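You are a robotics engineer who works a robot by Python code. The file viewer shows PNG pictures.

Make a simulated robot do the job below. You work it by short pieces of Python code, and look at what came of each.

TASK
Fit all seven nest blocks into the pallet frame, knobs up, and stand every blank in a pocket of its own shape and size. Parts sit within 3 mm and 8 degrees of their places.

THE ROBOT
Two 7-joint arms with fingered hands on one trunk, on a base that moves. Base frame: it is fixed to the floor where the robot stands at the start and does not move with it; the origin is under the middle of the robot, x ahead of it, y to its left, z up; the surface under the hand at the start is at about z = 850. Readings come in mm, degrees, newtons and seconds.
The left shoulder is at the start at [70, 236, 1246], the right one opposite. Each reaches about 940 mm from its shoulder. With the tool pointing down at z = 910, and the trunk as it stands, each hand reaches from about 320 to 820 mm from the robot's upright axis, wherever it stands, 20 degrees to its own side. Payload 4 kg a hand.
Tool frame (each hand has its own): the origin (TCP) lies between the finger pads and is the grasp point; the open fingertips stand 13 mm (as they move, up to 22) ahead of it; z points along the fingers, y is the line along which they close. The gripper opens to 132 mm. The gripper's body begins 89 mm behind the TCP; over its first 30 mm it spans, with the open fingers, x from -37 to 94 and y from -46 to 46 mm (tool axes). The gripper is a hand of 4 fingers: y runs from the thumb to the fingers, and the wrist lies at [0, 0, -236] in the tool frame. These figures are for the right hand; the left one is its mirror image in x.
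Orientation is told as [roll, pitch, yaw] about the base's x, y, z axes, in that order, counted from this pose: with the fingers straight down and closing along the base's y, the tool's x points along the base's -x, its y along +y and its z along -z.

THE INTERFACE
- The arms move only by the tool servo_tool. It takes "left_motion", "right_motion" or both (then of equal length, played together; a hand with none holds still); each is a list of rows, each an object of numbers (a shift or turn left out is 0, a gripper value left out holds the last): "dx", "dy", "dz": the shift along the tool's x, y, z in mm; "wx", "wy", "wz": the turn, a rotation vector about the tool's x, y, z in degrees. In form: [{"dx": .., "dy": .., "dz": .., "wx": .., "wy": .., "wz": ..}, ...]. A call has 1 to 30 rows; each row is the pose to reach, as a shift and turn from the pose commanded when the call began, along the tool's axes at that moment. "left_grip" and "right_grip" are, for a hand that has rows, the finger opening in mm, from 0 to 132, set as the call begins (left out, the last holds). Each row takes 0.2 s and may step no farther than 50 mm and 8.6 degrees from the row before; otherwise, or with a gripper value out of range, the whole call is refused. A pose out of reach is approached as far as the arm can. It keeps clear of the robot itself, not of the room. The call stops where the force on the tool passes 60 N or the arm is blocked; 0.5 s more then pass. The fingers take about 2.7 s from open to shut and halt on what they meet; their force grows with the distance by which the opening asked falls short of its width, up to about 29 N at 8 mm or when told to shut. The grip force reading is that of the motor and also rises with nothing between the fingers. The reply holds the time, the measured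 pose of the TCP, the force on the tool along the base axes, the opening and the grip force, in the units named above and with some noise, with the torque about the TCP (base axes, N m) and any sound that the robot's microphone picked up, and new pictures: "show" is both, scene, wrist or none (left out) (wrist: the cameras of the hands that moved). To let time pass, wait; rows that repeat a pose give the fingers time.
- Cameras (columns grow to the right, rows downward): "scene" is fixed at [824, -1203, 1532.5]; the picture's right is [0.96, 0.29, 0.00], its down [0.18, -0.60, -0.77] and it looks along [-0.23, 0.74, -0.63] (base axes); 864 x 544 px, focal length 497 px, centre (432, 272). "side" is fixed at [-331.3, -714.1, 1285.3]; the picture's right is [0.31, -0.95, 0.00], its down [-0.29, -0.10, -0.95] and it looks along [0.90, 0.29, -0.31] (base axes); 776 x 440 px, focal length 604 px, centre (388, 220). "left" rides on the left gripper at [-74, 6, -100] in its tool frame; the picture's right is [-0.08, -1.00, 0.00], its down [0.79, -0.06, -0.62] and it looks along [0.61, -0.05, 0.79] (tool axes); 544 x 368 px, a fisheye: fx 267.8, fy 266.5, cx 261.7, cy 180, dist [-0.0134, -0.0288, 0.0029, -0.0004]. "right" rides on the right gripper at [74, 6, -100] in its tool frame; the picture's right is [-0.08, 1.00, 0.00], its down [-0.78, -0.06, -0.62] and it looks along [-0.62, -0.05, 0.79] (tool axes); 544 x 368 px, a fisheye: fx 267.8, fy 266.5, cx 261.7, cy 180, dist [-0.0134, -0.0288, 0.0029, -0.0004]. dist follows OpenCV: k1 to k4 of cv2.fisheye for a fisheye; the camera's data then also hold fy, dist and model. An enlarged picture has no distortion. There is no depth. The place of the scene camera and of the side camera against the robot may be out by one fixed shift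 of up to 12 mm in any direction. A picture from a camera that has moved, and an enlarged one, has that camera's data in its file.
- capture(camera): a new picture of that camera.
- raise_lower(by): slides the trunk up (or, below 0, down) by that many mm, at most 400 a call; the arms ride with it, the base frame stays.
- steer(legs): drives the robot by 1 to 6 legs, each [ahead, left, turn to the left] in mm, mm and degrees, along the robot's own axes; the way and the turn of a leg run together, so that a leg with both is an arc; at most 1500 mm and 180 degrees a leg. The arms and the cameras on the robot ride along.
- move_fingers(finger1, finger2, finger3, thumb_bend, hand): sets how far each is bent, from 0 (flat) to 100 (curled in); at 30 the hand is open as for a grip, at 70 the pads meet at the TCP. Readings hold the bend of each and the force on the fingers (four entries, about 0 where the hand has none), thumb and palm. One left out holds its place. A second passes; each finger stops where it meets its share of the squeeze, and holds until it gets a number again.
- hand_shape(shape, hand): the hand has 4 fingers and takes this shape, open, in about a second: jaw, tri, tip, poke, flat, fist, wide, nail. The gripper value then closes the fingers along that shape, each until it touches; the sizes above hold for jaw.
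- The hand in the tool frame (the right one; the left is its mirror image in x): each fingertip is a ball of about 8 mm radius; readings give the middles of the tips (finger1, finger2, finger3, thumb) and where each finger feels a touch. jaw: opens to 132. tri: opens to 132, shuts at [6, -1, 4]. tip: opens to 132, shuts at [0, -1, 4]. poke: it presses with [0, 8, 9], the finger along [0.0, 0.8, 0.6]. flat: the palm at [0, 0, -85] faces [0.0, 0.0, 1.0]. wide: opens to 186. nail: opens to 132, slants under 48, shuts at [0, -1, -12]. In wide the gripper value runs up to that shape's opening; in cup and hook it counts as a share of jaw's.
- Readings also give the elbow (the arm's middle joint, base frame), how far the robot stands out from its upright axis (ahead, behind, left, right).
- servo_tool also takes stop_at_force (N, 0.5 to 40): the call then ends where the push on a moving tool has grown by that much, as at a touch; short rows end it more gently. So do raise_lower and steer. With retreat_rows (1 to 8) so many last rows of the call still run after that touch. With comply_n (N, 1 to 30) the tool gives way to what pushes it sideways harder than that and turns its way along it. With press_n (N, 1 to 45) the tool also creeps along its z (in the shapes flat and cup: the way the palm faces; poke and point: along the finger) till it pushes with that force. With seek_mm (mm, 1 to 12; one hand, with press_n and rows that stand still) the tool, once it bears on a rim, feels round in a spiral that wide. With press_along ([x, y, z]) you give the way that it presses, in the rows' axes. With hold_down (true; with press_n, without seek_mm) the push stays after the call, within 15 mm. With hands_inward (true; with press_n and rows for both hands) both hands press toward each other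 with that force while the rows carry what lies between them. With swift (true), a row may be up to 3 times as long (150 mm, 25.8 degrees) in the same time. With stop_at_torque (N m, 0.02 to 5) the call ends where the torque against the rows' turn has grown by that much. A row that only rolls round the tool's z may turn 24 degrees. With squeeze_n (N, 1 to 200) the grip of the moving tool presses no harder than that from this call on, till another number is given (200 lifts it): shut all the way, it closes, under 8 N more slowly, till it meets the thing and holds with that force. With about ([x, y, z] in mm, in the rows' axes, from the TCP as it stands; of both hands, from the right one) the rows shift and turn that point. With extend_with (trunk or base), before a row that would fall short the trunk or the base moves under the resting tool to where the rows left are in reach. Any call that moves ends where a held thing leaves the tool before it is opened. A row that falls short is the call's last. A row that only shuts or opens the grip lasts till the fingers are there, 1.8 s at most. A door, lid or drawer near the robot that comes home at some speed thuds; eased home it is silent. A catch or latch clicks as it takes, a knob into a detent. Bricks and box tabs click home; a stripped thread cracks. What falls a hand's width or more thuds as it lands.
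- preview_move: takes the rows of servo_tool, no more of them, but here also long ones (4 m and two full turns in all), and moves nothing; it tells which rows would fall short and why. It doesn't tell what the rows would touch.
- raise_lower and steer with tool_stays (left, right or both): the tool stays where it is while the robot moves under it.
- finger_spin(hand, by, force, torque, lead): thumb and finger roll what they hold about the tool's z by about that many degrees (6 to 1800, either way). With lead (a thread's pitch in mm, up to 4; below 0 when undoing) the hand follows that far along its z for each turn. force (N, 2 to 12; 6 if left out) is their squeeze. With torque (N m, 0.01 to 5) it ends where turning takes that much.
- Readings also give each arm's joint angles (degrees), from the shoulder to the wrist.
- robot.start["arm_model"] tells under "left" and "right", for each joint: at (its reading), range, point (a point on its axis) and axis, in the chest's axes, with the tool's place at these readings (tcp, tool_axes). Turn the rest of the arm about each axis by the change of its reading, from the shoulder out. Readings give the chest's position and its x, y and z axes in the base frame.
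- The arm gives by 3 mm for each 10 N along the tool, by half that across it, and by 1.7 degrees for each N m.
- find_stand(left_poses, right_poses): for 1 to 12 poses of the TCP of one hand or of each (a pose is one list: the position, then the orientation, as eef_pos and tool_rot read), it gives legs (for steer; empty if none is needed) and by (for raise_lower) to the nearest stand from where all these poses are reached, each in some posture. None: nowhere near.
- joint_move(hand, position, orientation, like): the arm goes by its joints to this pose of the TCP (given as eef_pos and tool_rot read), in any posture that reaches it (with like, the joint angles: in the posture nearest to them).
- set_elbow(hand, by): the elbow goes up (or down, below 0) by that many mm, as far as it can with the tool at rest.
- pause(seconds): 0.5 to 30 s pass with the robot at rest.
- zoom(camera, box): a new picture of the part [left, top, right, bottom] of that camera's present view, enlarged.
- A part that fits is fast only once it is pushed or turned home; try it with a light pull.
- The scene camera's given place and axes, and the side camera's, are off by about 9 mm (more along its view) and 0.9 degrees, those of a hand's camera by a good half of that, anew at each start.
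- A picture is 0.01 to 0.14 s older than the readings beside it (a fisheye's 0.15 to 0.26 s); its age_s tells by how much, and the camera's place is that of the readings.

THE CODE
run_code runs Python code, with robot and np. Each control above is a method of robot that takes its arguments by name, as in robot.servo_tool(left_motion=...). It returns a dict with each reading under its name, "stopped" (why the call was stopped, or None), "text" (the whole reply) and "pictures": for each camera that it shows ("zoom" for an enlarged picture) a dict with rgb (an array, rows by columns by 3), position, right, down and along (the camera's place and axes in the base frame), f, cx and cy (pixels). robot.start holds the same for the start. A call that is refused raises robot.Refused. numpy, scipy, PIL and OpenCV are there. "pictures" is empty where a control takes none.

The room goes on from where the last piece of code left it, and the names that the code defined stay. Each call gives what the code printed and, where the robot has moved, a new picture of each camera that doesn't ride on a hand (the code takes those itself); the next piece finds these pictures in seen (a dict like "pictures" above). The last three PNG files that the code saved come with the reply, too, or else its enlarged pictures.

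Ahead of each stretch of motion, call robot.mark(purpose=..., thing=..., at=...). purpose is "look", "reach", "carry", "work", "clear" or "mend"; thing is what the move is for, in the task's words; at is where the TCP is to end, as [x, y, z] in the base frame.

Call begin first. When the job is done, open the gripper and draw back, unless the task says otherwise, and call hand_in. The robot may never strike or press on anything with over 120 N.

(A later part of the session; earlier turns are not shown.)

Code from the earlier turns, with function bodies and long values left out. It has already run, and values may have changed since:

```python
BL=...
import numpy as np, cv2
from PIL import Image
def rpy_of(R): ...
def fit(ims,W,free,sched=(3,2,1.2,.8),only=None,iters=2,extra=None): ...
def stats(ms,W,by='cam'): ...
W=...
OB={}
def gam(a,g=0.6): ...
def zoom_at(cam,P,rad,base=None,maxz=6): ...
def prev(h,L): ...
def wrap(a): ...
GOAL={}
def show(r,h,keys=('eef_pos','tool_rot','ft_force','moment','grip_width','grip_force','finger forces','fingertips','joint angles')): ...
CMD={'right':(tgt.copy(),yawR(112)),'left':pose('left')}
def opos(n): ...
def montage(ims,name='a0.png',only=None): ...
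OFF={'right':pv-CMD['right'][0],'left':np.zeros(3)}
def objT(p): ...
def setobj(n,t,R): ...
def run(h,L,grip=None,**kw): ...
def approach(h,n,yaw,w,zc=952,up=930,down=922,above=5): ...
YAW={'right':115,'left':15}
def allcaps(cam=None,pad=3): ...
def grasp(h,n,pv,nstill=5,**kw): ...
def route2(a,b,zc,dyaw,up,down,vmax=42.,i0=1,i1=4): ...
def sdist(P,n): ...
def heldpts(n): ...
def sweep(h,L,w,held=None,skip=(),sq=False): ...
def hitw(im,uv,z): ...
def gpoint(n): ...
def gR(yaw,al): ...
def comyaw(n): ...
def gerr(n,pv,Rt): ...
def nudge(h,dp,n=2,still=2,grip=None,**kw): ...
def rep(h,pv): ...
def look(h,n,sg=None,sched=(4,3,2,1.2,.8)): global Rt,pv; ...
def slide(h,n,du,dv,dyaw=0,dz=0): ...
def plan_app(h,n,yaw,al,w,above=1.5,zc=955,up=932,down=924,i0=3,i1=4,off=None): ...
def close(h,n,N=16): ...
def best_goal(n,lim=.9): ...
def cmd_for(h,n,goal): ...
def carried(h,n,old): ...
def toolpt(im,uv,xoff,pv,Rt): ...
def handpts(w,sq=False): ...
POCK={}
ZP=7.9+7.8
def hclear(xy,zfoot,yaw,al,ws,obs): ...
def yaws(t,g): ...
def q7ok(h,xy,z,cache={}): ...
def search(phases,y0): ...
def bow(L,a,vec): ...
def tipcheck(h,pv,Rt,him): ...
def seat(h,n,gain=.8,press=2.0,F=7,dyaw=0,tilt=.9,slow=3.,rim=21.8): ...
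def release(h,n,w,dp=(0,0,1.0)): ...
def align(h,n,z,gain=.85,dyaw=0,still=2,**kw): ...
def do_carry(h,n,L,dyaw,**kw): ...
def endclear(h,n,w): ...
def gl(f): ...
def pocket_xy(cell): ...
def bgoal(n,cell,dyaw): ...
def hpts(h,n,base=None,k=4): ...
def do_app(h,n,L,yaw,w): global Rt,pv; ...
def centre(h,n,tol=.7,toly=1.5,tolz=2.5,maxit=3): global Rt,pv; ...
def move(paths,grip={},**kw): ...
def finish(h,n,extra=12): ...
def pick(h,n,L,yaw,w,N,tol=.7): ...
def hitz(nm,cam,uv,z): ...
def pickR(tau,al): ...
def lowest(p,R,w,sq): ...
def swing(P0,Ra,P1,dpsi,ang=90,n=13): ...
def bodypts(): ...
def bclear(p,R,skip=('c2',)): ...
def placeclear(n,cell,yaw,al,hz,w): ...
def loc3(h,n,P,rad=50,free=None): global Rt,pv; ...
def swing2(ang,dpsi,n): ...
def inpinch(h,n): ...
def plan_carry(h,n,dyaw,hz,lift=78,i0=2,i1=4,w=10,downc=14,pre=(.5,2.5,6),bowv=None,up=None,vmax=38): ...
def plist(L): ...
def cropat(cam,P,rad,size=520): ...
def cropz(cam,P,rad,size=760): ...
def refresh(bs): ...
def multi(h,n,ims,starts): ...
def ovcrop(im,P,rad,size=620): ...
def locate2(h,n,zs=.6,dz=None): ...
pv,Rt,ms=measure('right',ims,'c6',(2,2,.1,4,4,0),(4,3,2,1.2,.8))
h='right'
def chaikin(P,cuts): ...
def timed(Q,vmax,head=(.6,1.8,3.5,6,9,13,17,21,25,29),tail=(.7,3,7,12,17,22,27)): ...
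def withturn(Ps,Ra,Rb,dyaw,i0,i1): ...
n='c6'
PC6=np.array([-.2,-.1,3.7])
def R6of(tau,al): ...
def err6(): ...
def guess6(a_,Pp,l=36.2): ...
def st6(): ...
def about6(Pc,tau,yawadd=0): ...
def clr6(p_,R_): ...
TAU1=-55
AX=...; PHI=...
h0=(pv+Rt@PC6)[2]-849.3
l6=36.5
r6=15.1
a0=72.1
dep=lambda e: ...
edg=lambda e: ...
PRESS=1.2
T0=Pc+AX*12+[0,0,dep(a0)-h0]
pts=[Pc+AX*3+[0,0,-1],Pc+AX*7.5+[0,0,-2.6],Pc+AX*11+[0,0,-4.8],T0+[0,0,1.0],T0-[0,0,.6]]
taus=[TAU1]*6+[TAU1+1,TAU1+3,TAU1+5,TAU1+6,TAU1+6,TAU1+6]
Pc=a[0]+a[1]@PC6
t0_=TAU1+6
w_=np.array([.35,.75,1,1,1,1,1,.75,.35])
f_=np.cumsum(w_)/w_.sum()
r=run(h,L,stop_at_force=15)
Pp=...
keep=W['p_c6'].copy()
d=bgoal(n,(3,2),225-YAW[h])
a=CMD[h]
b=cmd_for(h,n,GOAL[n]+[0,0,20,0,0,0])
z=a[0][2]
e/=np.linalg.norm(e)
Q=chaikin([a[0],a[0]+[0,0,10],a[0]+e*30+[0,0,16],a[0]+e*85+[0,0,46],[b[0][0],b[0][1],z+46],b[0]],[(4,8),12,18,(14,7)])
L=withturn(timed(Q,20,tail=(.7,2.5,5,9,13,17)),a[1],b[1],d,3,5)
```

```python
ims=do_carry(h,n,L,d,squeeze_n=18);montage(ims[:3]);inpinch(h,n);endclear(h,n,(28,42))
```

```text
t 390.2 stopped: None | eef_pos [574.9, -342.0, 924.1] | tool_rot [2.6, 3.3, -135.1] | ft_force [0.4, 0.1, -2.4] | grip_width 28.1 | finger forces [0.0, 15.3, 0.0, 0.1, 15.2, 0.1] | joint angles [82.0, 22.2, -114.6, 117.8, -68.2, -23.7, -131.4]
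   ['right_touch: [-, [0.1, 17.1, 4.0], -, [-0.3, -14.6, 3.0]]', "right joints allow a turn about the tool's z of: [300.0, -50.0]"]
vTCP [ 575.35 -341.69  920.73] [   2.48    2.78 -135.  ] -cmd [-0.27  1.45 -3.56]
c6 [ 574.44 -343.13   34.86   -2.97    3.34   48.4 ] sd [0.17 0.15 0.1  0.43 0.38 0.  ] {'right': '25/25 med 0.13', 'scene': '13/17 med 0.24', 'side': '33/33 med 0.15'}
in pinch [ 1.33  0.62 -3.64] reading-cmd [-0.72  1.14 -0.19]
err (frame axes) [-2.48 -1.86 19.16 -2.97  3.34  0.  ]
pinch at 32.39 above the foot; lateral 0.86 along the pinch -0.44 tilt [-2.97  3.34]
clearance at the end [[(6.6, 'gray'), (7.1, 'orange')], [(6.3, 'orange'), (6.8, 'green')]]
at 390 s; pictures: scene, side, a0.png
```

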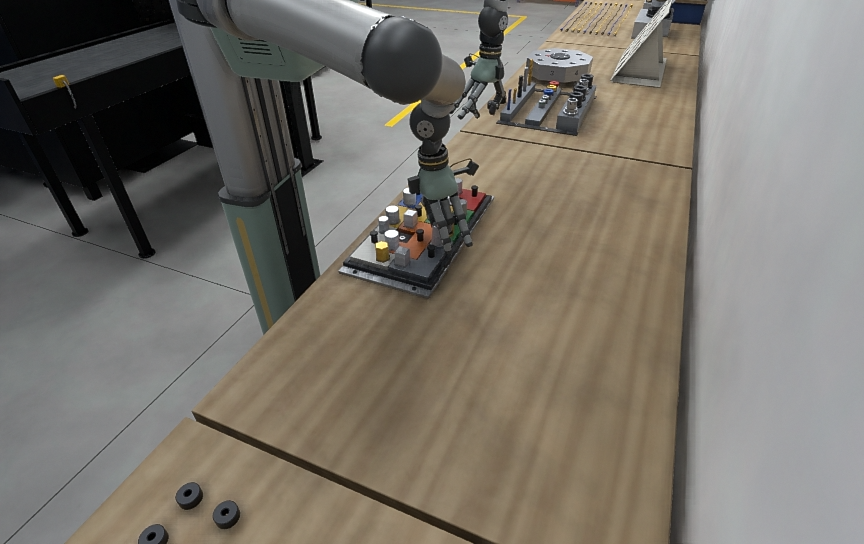

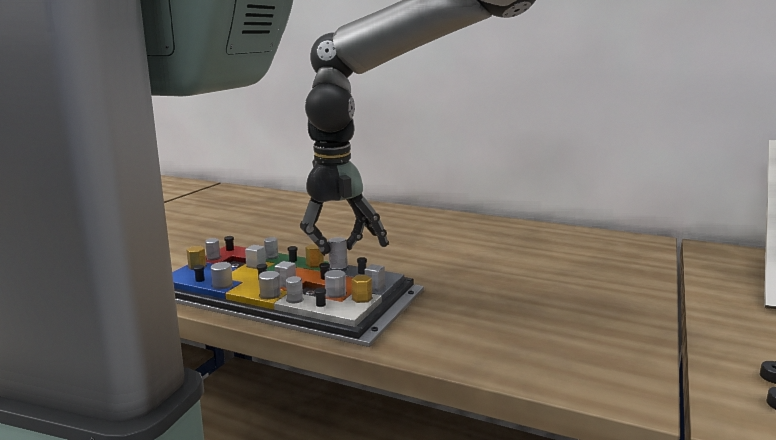

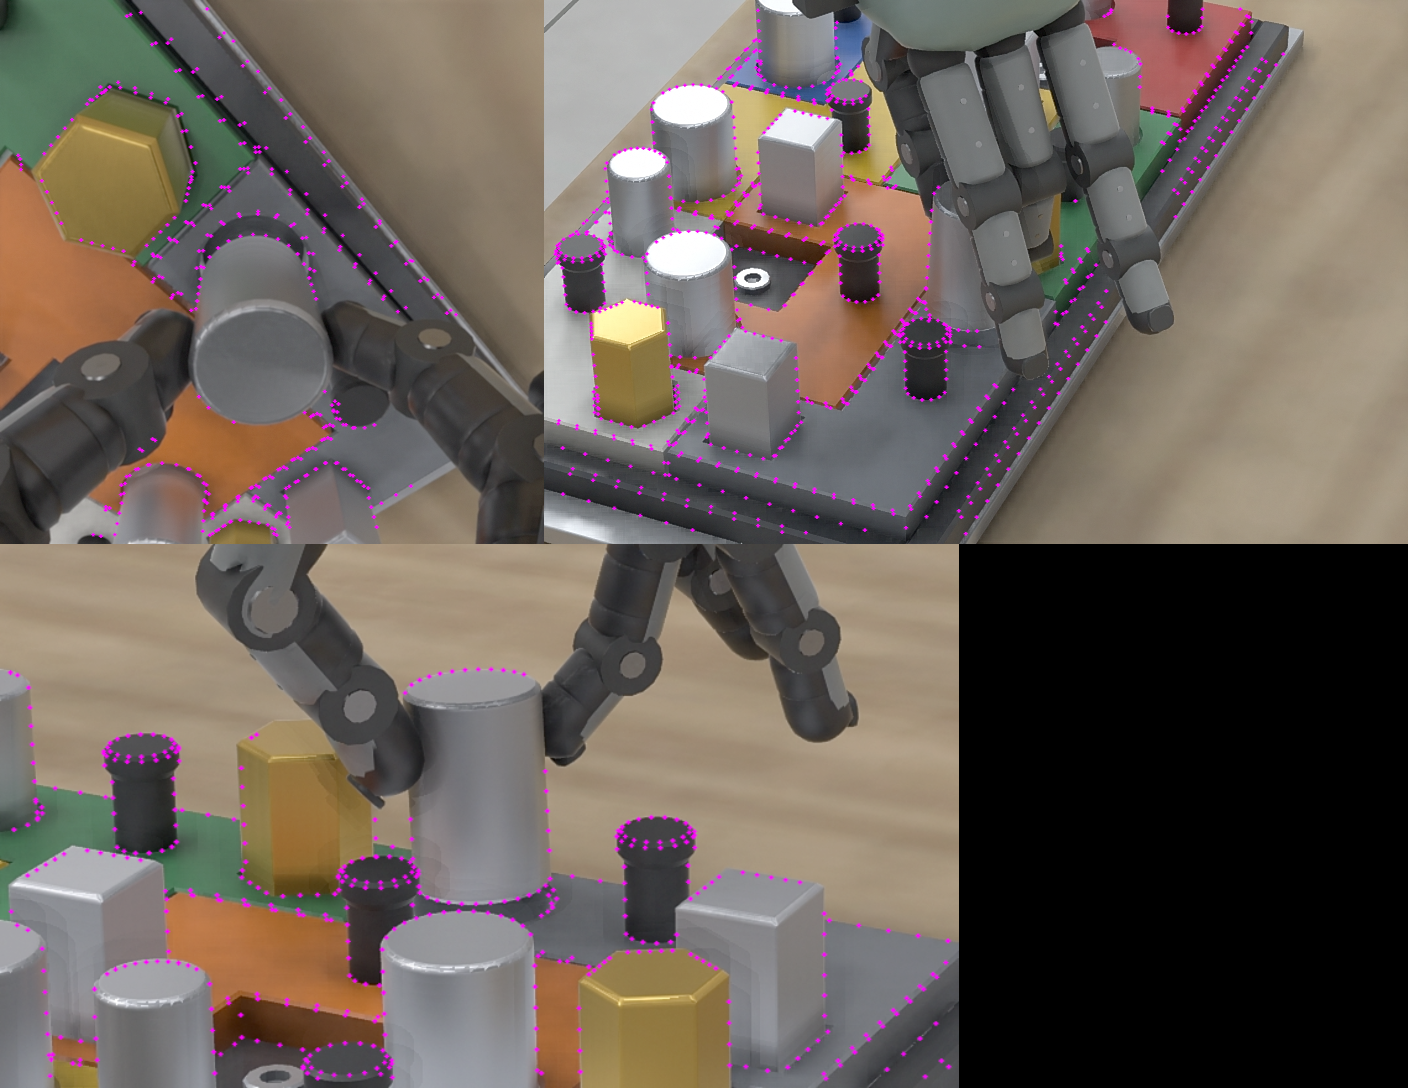

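```python
P=opos(n)+[0,0,20]
ims=loc3(h,n,P,60,free=(2,2,2,4,4,0));inpinch(h,n)
ims=loc3(h,n,P,45,free=(2,2,2,4,4,0));inpinch(h,n);print(W['p_'+n]-GOAL[n]);montage(ims[:3])
```

```text
vTCP [ 576.08 -341.32  922.81] [   2.63    3.29 -135.12] -cmd [ 0.46  1.82 -1.47]
c6 [ 574.77 -343.1    34.98   -2.04    2.22   48.4 ] sd [0.09 0.09 0.08 0.32 0.26 0.  ] {'right': '93/98 med 0.09', 'side': '29/33 med 0.15', 'scene': '10/18 med 0.37'}
visual-reading [ 1.18  0.68 -1.29] ['h3', 'gray', 'q1', 'q3']
pinch at 34.4 above the foot; lateral -0.42 along the pinch -0.32 tilt [-2.04  2.22]
vTCP [ 576.07 -341.32  922.82] [   2.63    3.3  -135.12] -cmd [ 0.44  1.81 -1.47]
c6 [ 574.75 -343.13   35.     -2.07    2.23   48.4 ] sd [0.09 0.09 0.08 0.3  0.25 0.  ] {'right': '93/98 med 0.08', 'side': '29/33 med 0.18', 'scene': '10/18 med 0.37'}
visual-reading [ 1.17  0.68 -1.28] ['h3', 'gray', 'q1', 'q3']
pinch at 34.39 above the foot; lateral -0.43 along the pinch -0.33 tilt [-2.07  2.23]
[-2.36 -1.58 19.3  -2.07  2.23 -0.  ]
at 390 s; pictures: a0.png
```

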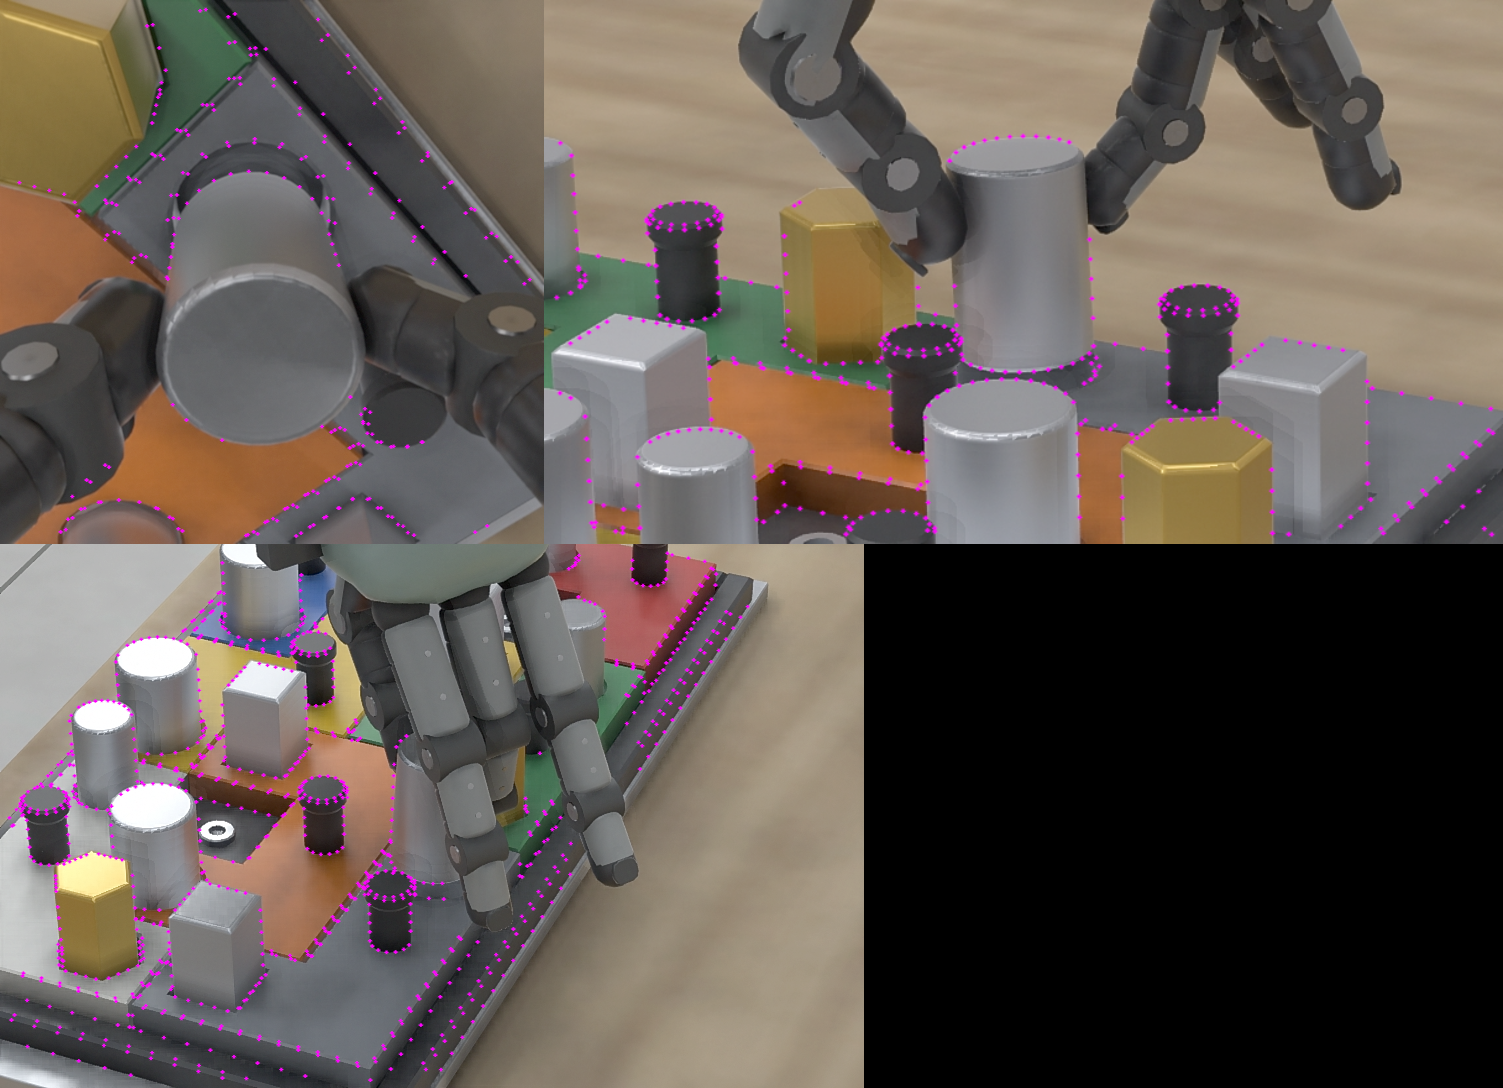

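```python
ims=seat(h,n,gain=.92,tilt=.9,slow=3.0,F=7,rim=14,press=1.4)
ims=loc3(h,n,opos(n)+[0,0,25],50,free=(1.5,1.5,2,2,2,0));print(W['p_'+n]-GOAL[n]);inpinch(h,n);montage(ims[:3])
```

```text
t 392.8 stopped: None | ft_force [-0.5, -0.7, 2.8] | moment [0.02, -0.01, -0.01] | finger forces [0.1, 16.3, 0.0, 0.0, 16.7, 0.0]
   ['right_touch: [-, [0.2, 16.5, 4.1], -, [0.3, -15.1, 3.5]]', "right joints allow a turn about the tool's z of: [310.0, -50.0]"]
vTCP [ 576.57 -341.77  902.35] [   3.      5.86 -135.1 ] -cmd [ 0.13  1.17 -1.3 ]
c6 [ 577.29 -341.93   16.     -0.18    0.02   48.4 ] sd [0.43 0.5  0.17 0.91 0.77 0.  ] {'right': '6/8 med 0.16', 'scene': '9/9 med 0.14', 'side': '15/15 med 0.08'}
in pinch [ 0.6   0.6  -3.27] reading-cmd [0.26 0.84 1.35]
err (frame axes) [ 0.22 -0.35  0.3  -0.18  0.02  0.  ]
vTCP [ 576.62 -341.52  903.02] [   2.96    6.16 -135.1 ] -cmd [ 0.18  1.41 -0.64]
c6 [ 577.23 -341.7    16.1     0.43   -0.     48.4 ] sd [0.36 0.46 0.15 0.81 0.64 0.  ] {'right': '34/40 med 0.17', 'side': '14/14 med 0.09', 'scene': '9/9 med 0.11'}
visual-reading [-0.08  0.58 -1.98] ['h3', 'gray', 'q1', 'q3']
[ 0.12 -0.14  0.4   0.43 -0.   -0.  ]
pinch at 33.42 above the foot; lateral -0.12 along the pinch -0.62 tilt [ 0.43 -0.  ]
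at 393 s; pictures: scene, side, a0.png
```

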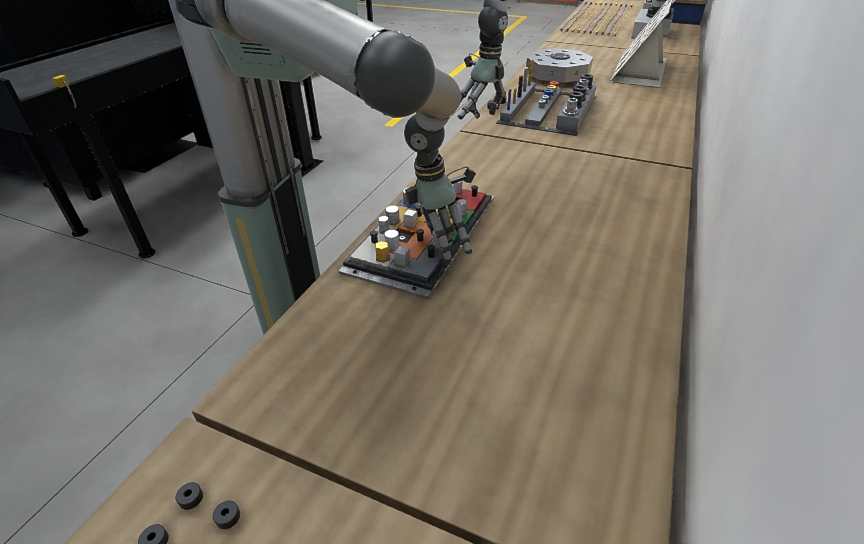

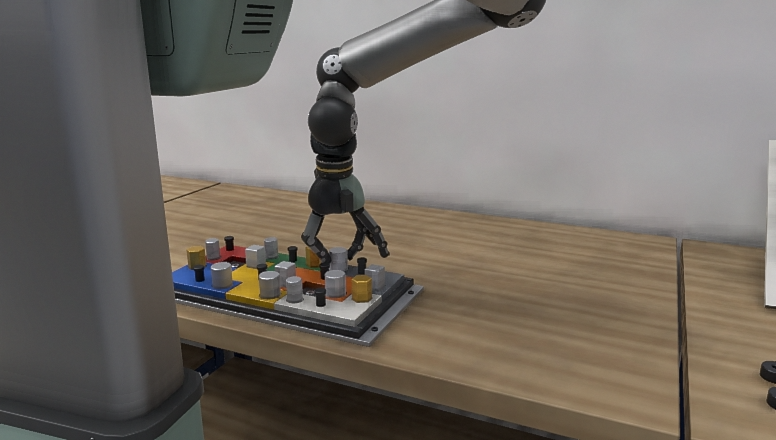

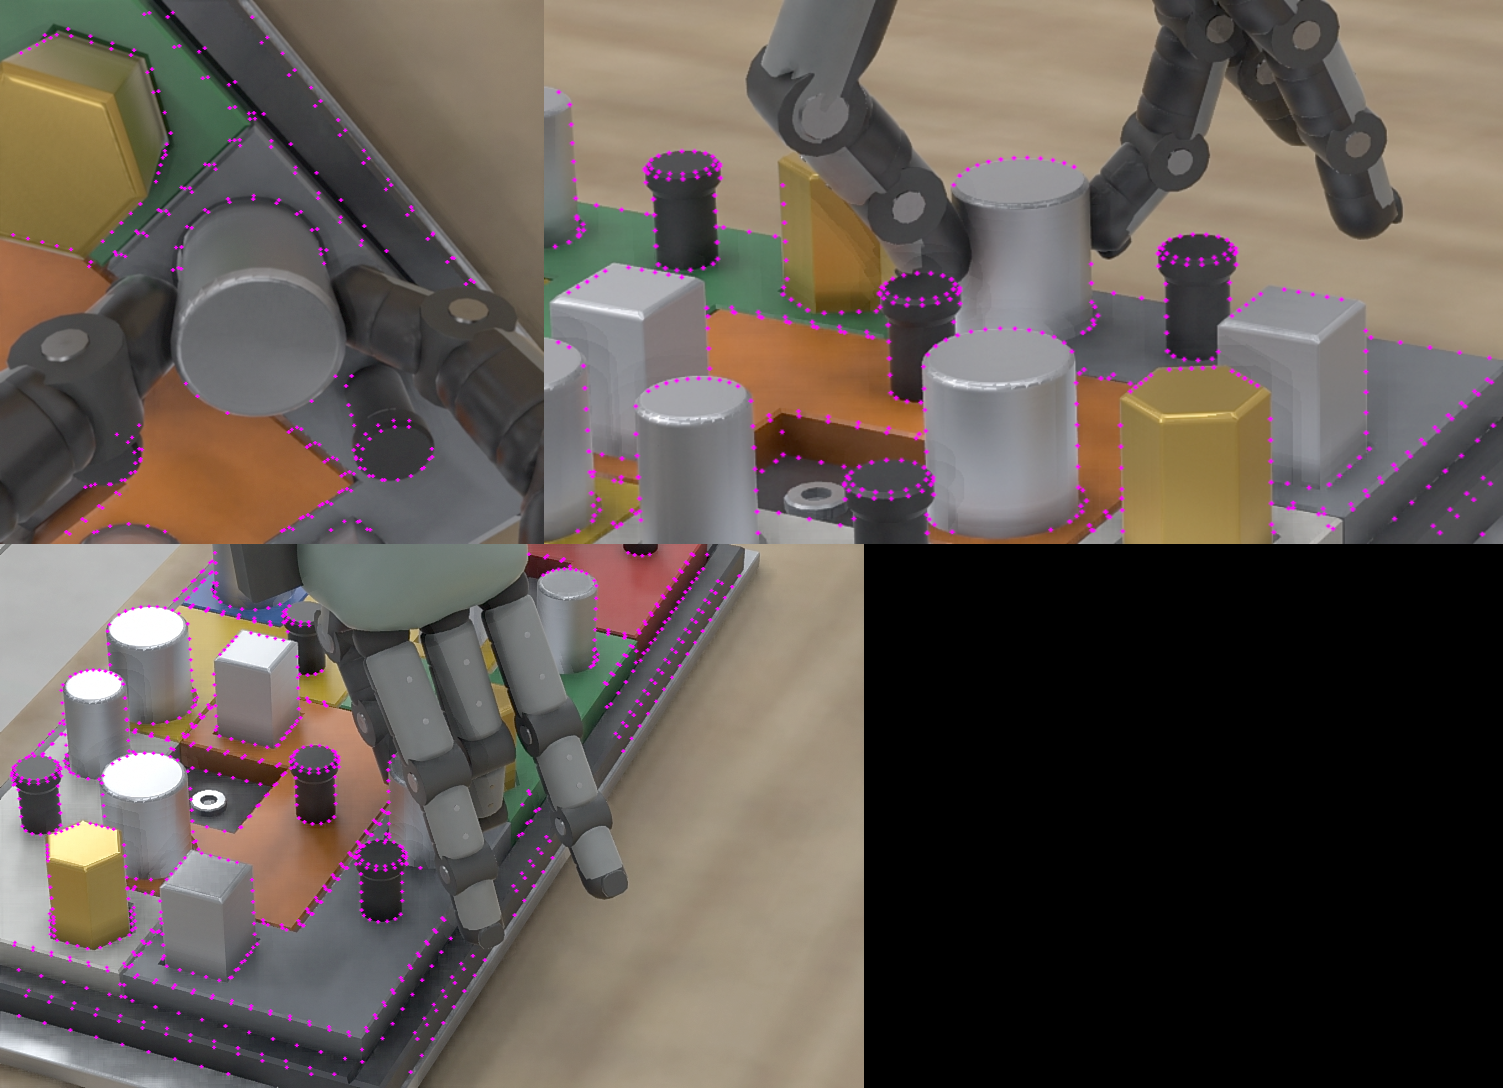

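```python
finish(h,n,12)
a=CMD[h];b=(np.array([745,-400,1005.]),gR(205,3))
Q=chaikin([a[0],a[0]+[0,0,75],b[0]],[(38,45)])
L=withturn(timed(Q,36,head=(5,12,20,28),tail=(3,10,20,30)),a[1],b[1],-20,3,1)[:-1];plist(L);print(sweep(h,L,44))
robot.mark(purpose='clear',thing='large round blank',at=[float(v) for v in b[0]])
r=run(h,L);YAW[h]=205;show(r,h,('eef_pos','ft_force','grip_width'))
```

```text
t 394.1 stopped: None | ft_force [0.5, 0.9, -0.2] | grip_width 44.9 | finger forces [0.0, 0.0, 0.1, 0.1, 0.1, 0.0]
   ["right joints allow a turn about the tool's z of: [310.0, -50.0]"]
(576,-343,909|-135) (576,-343,920|-135) (576,-343,938|-135) (580,-344,962|-136) (603,-352,982|-139) (633,-362,988|-142) (663,-372,993|-145) (693,-382,997|-148) (718,-391,1001|-151) (734,-396,1003|-154) (743,-399,1005|-155) (745,-400,1005|-155)
[(6.2, 'c6', 'hand', 0), (9.5, 'orange', 'hand', 0), (10.7, 'green', 'hand', 0), (11.0, 'gray', 'hand', 0)]
t 396.8 stopped: None | eef_pos [746.2, -400.0, 1005.6] | ft_force [-0.1, 0.5, -0.6] | grip_width 44.8
   ["right joints allow a turn about the tool's z of: [310.0, -50.0]"]
at 397 s; pictures: scene, side
```

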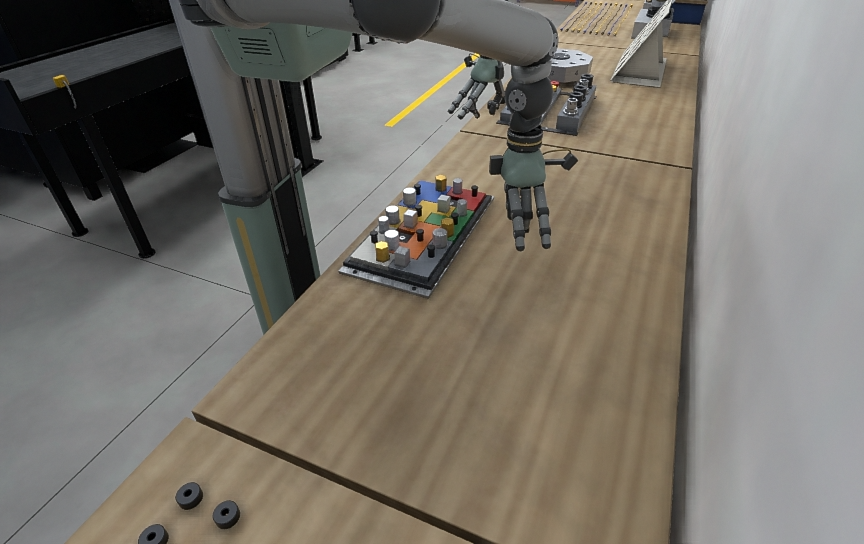

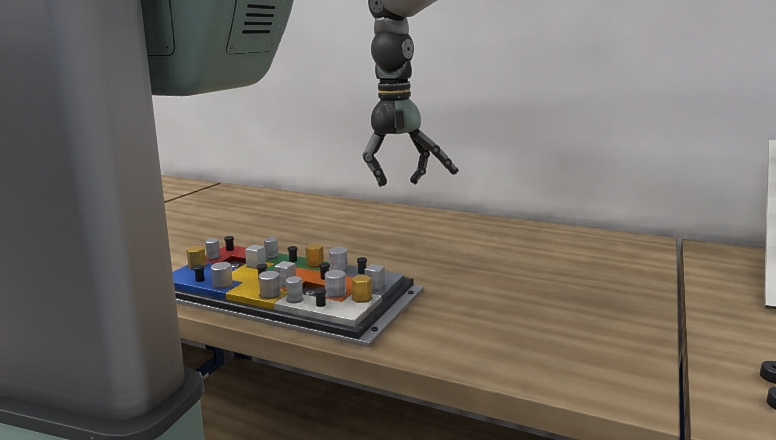

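```python
CELL={'c1':(2,7),'c4':(0,5),'c3':(0,2),'c2':(3,5),'q1':(2,5),'h1':(1,0),'h3':(3,3),'q2':(2,0),'h2':(1,7),'q3':(1,3),'c5':(1,1),'c7':(0,3),'c6':(3,2)}
def shots(P,rad):
    l=[dict(cam=c,pic=zoom_at(c,P,rad),objs=list(OB.values()),caps=allcaps(c)) for c in('scene','side')];return [i for i in l if i['pic'] is not None]
for b_ in BL:
    l=shots(opos(b_)+[0,0,15],85)
    ms,sd=fit(l,W,{'p_'+b_:(W['p_'+b_].copy(),np.array([1.5,1.5,1.5,1,1,1.]))},(2.5,1.5,1,.7),only=[b_])
    e=W['p_'+b_]-GOAL[b_];e[5]=wrap(e[5]);print(b_,np.round(e,2),'z',round(W['p_'+b_][2],2),stats(ms,W))
for m,c_ in CELL.items():
    l=shots(opos(m)+[0,0,30],45)
    ms,sd=fit(l,W,{'p_'+m:(W['p_'+m].copy(),np.array([1.5,1.5,2,1.5,1.5,3. if m[0]!='c' else 0]))},(2.5,1.5,1,.7),only=[m])
    xy,by=pocket_xy(c_);p=W['p_'+m];md={'q':90,'h':60}.get(m[0])
    print(m,OB[m]['t'],'pocket',POCK[c_][:2],'dxy',np.round(p[:2]-xy,2),'dz',round(p[2]-ZP,2),'tilt',np.round(p[3:5],1),'yaw',round((p[5]-by+md/2)%md-md/2,1) if md else '',stats(ms,W))
print(set(OB)-set(CELL)-set(BL))
l=shots(np.array([515.8,-264.7,880.]),175)
Image.fromarray(np.array(Image.fromarray(gam(l[0]['pic']['rgb'])).resize((1400,880)))).save('a0.png')
Image.fromarray(np.array(Image.fromarray(gam(l[1]['pic']['rgb'])).resize((1400,794)))).save('a1.png')
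pic=zoom_at('right',np.array([515.8,-264.7,880.]),230,robot.capture(camera='right')['pictures']['right'])
if pic is not None:Image.fromarray(np.array(Image.fromarray(gam(pic['rgb'])).resize((900,900)))).save('a2.png')
```

```text
gray [ 0.3  -0.22  0.04  0.02 -0.05 -0.05] z 7.95 {'scene': '131/178 med 0.05', 'side': '67/95 med 0.05'}
red [-0.73  0.63  0.06  0.11  0.    0.03] z 7.97 {'scene': '100/127 med 0.07', 'side': '69/91 med 0.05'}
green [ 0.23  0.12  0.03 -0.03 -0.01 -0.31] z 7.94 {'scene': '111/147 med 0.05', 'side': '73/93 med 0.07'}
orange [-0.55 -0.45  0.05  0.05 -0.14 -0.33] z 7.96 {'scene': '124/141 med 0.04', 'side': '66/93 med 0.07'}
yellow [-0.5  -0.08  0.04  0.06  0.    0.21] z 7.94 {'scene': '115/143 med 0.06', 'side': '92/120 med 0.06'}
blue [-0.2  -0.59  0.12  0.1   0.03  0.01] z 8.03 {'scene': '123/143 med 0.08', 'side': '47/59 med 0.10'}
white [-0.25 -0.35  0.06  0.04 -0.04 -0.17] z 7.97 {'scene': '127/155 med 0.05', 'side': '117/159 med 0.06'}
c1 S pocket ('S', 'red') dxy [-0.13  0.49] dz 0.25 tilt [ 0.1 -0.1] yaw  {'scene': '19/25 med 0.22', 'side': '25/25 med 0.09'}
c4 L pocket ('L', 'blue') dxy [-0.19 -0.18] dz 0.18 tilt [0. 0.] yaw  {'scene': '22/24 med 0.19', 'side': '25/25 med 0.13'}
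c3 S pocket ('S', 'white') dxy [ 0.07 -0.01] dz 0.29 tilt [-0.2  0.8] yaw  {'scene': '19/24 med 0.19', 'side': '24/25 med 0.10'}
c2 S pocket ('S', 'green') dxy [ 0.13 -0.11] dz 0.36 tilt [-0.2 -0.1] yaw  {'scene': '25/25 med 0.09', 'side': '21/21 med 0.04'}
q1 Q pocket ('Q', 'yellow') dxy [0.06 0.12] dz 0.2 tilt [-0.3  0.1] yaw 0.1 {'scene': '22/22 med 0.08', 'side': '21/22 med 0.05'}
h1 H pocket ('H', 'white') dxy [-0.13 -0.29] dz 0.66 tilt [ 0.1 -0.4] yaw -0.2 {'scene': '26/27 med 0.21', 'side': '27/27 med 0.08'}
h3 H pocket ('H', 'green') dxy [-0.56  0.3 ] dz 0.56 tilt [-0.5  0.7] yaw 1.8 {'scene': '24/25 med 0.11', 'side': '27/27 med 0.14'}
q2 Q pocket ('Q', 'gray') dxy [ 0.38 -0.04] dz 0.4 tilt [-0.3  0. ] yaw -0.9 {'scene': '19/22 med 0.13', 'side': '17/17 med 0.06'}
h2 H pocket ('H', 'blue') dxy [-0.47 -0.22] dz 0.45 tilt [0.  0.4] yaw 0.4 {'scene': '27/27 med 0.07', 'side': '10/10 med 0.15'}
q3 Q pocket ('Q', 'orange') dxy [-0.01  0.31] dz 0.45 tilt [-0.1  0.2] yaw -0.8 {'scene': '21/22 med 0.10', 'side': '15/15 med 0.04'}
c5 L pocket ('L', 'orange') dxy [-0.13 -0.41] dz 0.33 tilt [-0.3 -0.3] yaw  {'scene': '19/21 med 0.10', 'side': '24/24 med 0.12'}
c7 L pocket ('L', 'yellow') dxy [ 0.25 -0.53] dz 0.28 tilt [ 0.  -0.7] yaw  {'scene': '18/21 med 0.21', 'side': '24/24 med 0.13'}
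c6 L pocket ('L', 'gray') dxy [ 0.41 -0.26] dz 0.33 tilt [-0.2  0.2] yaw  {'scene': '26/27 med 0.08', 'side': '23/24 med 0.04'}
{'frame'}
at 397 s; pictures: a0.png, a1.png, a2.png
```

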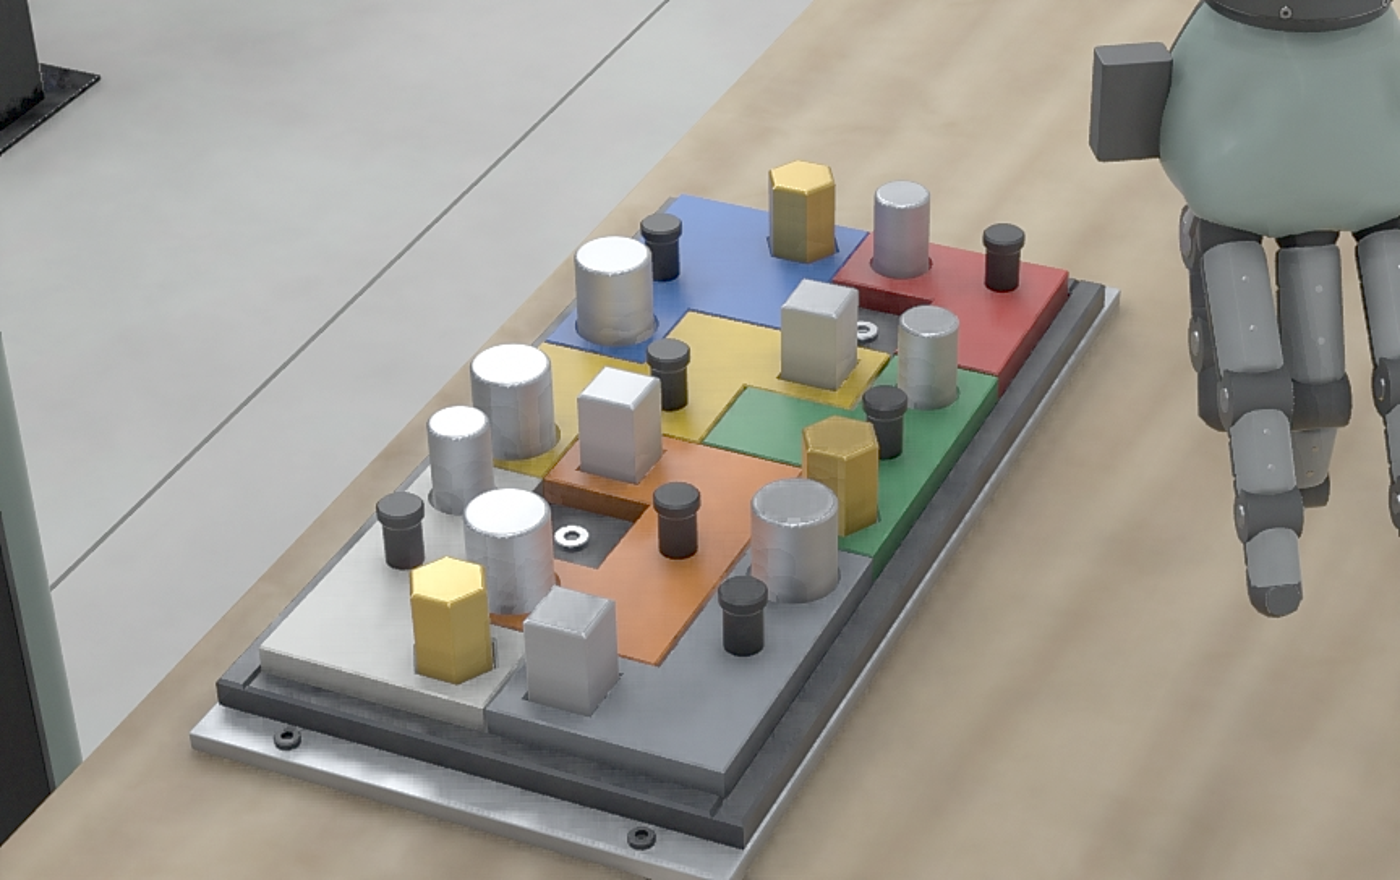

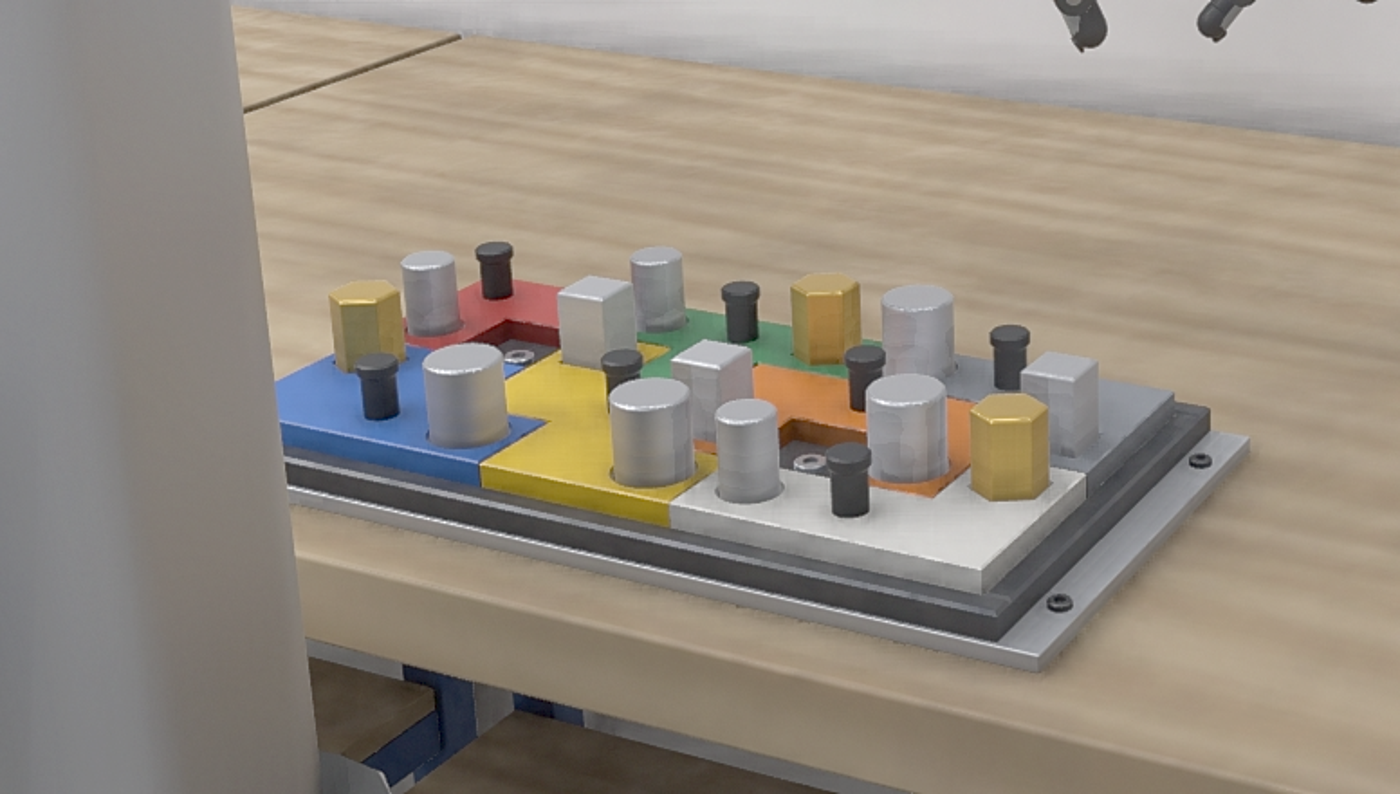

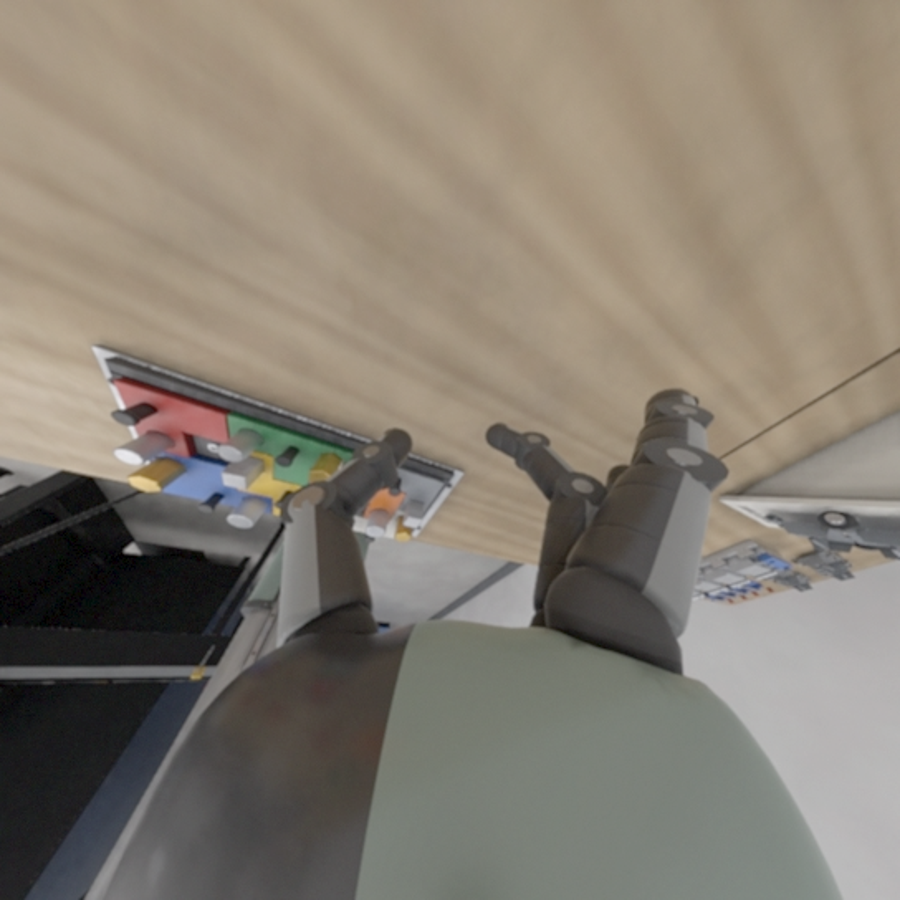

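Request:
hand_in()

```text
Handed in.
```

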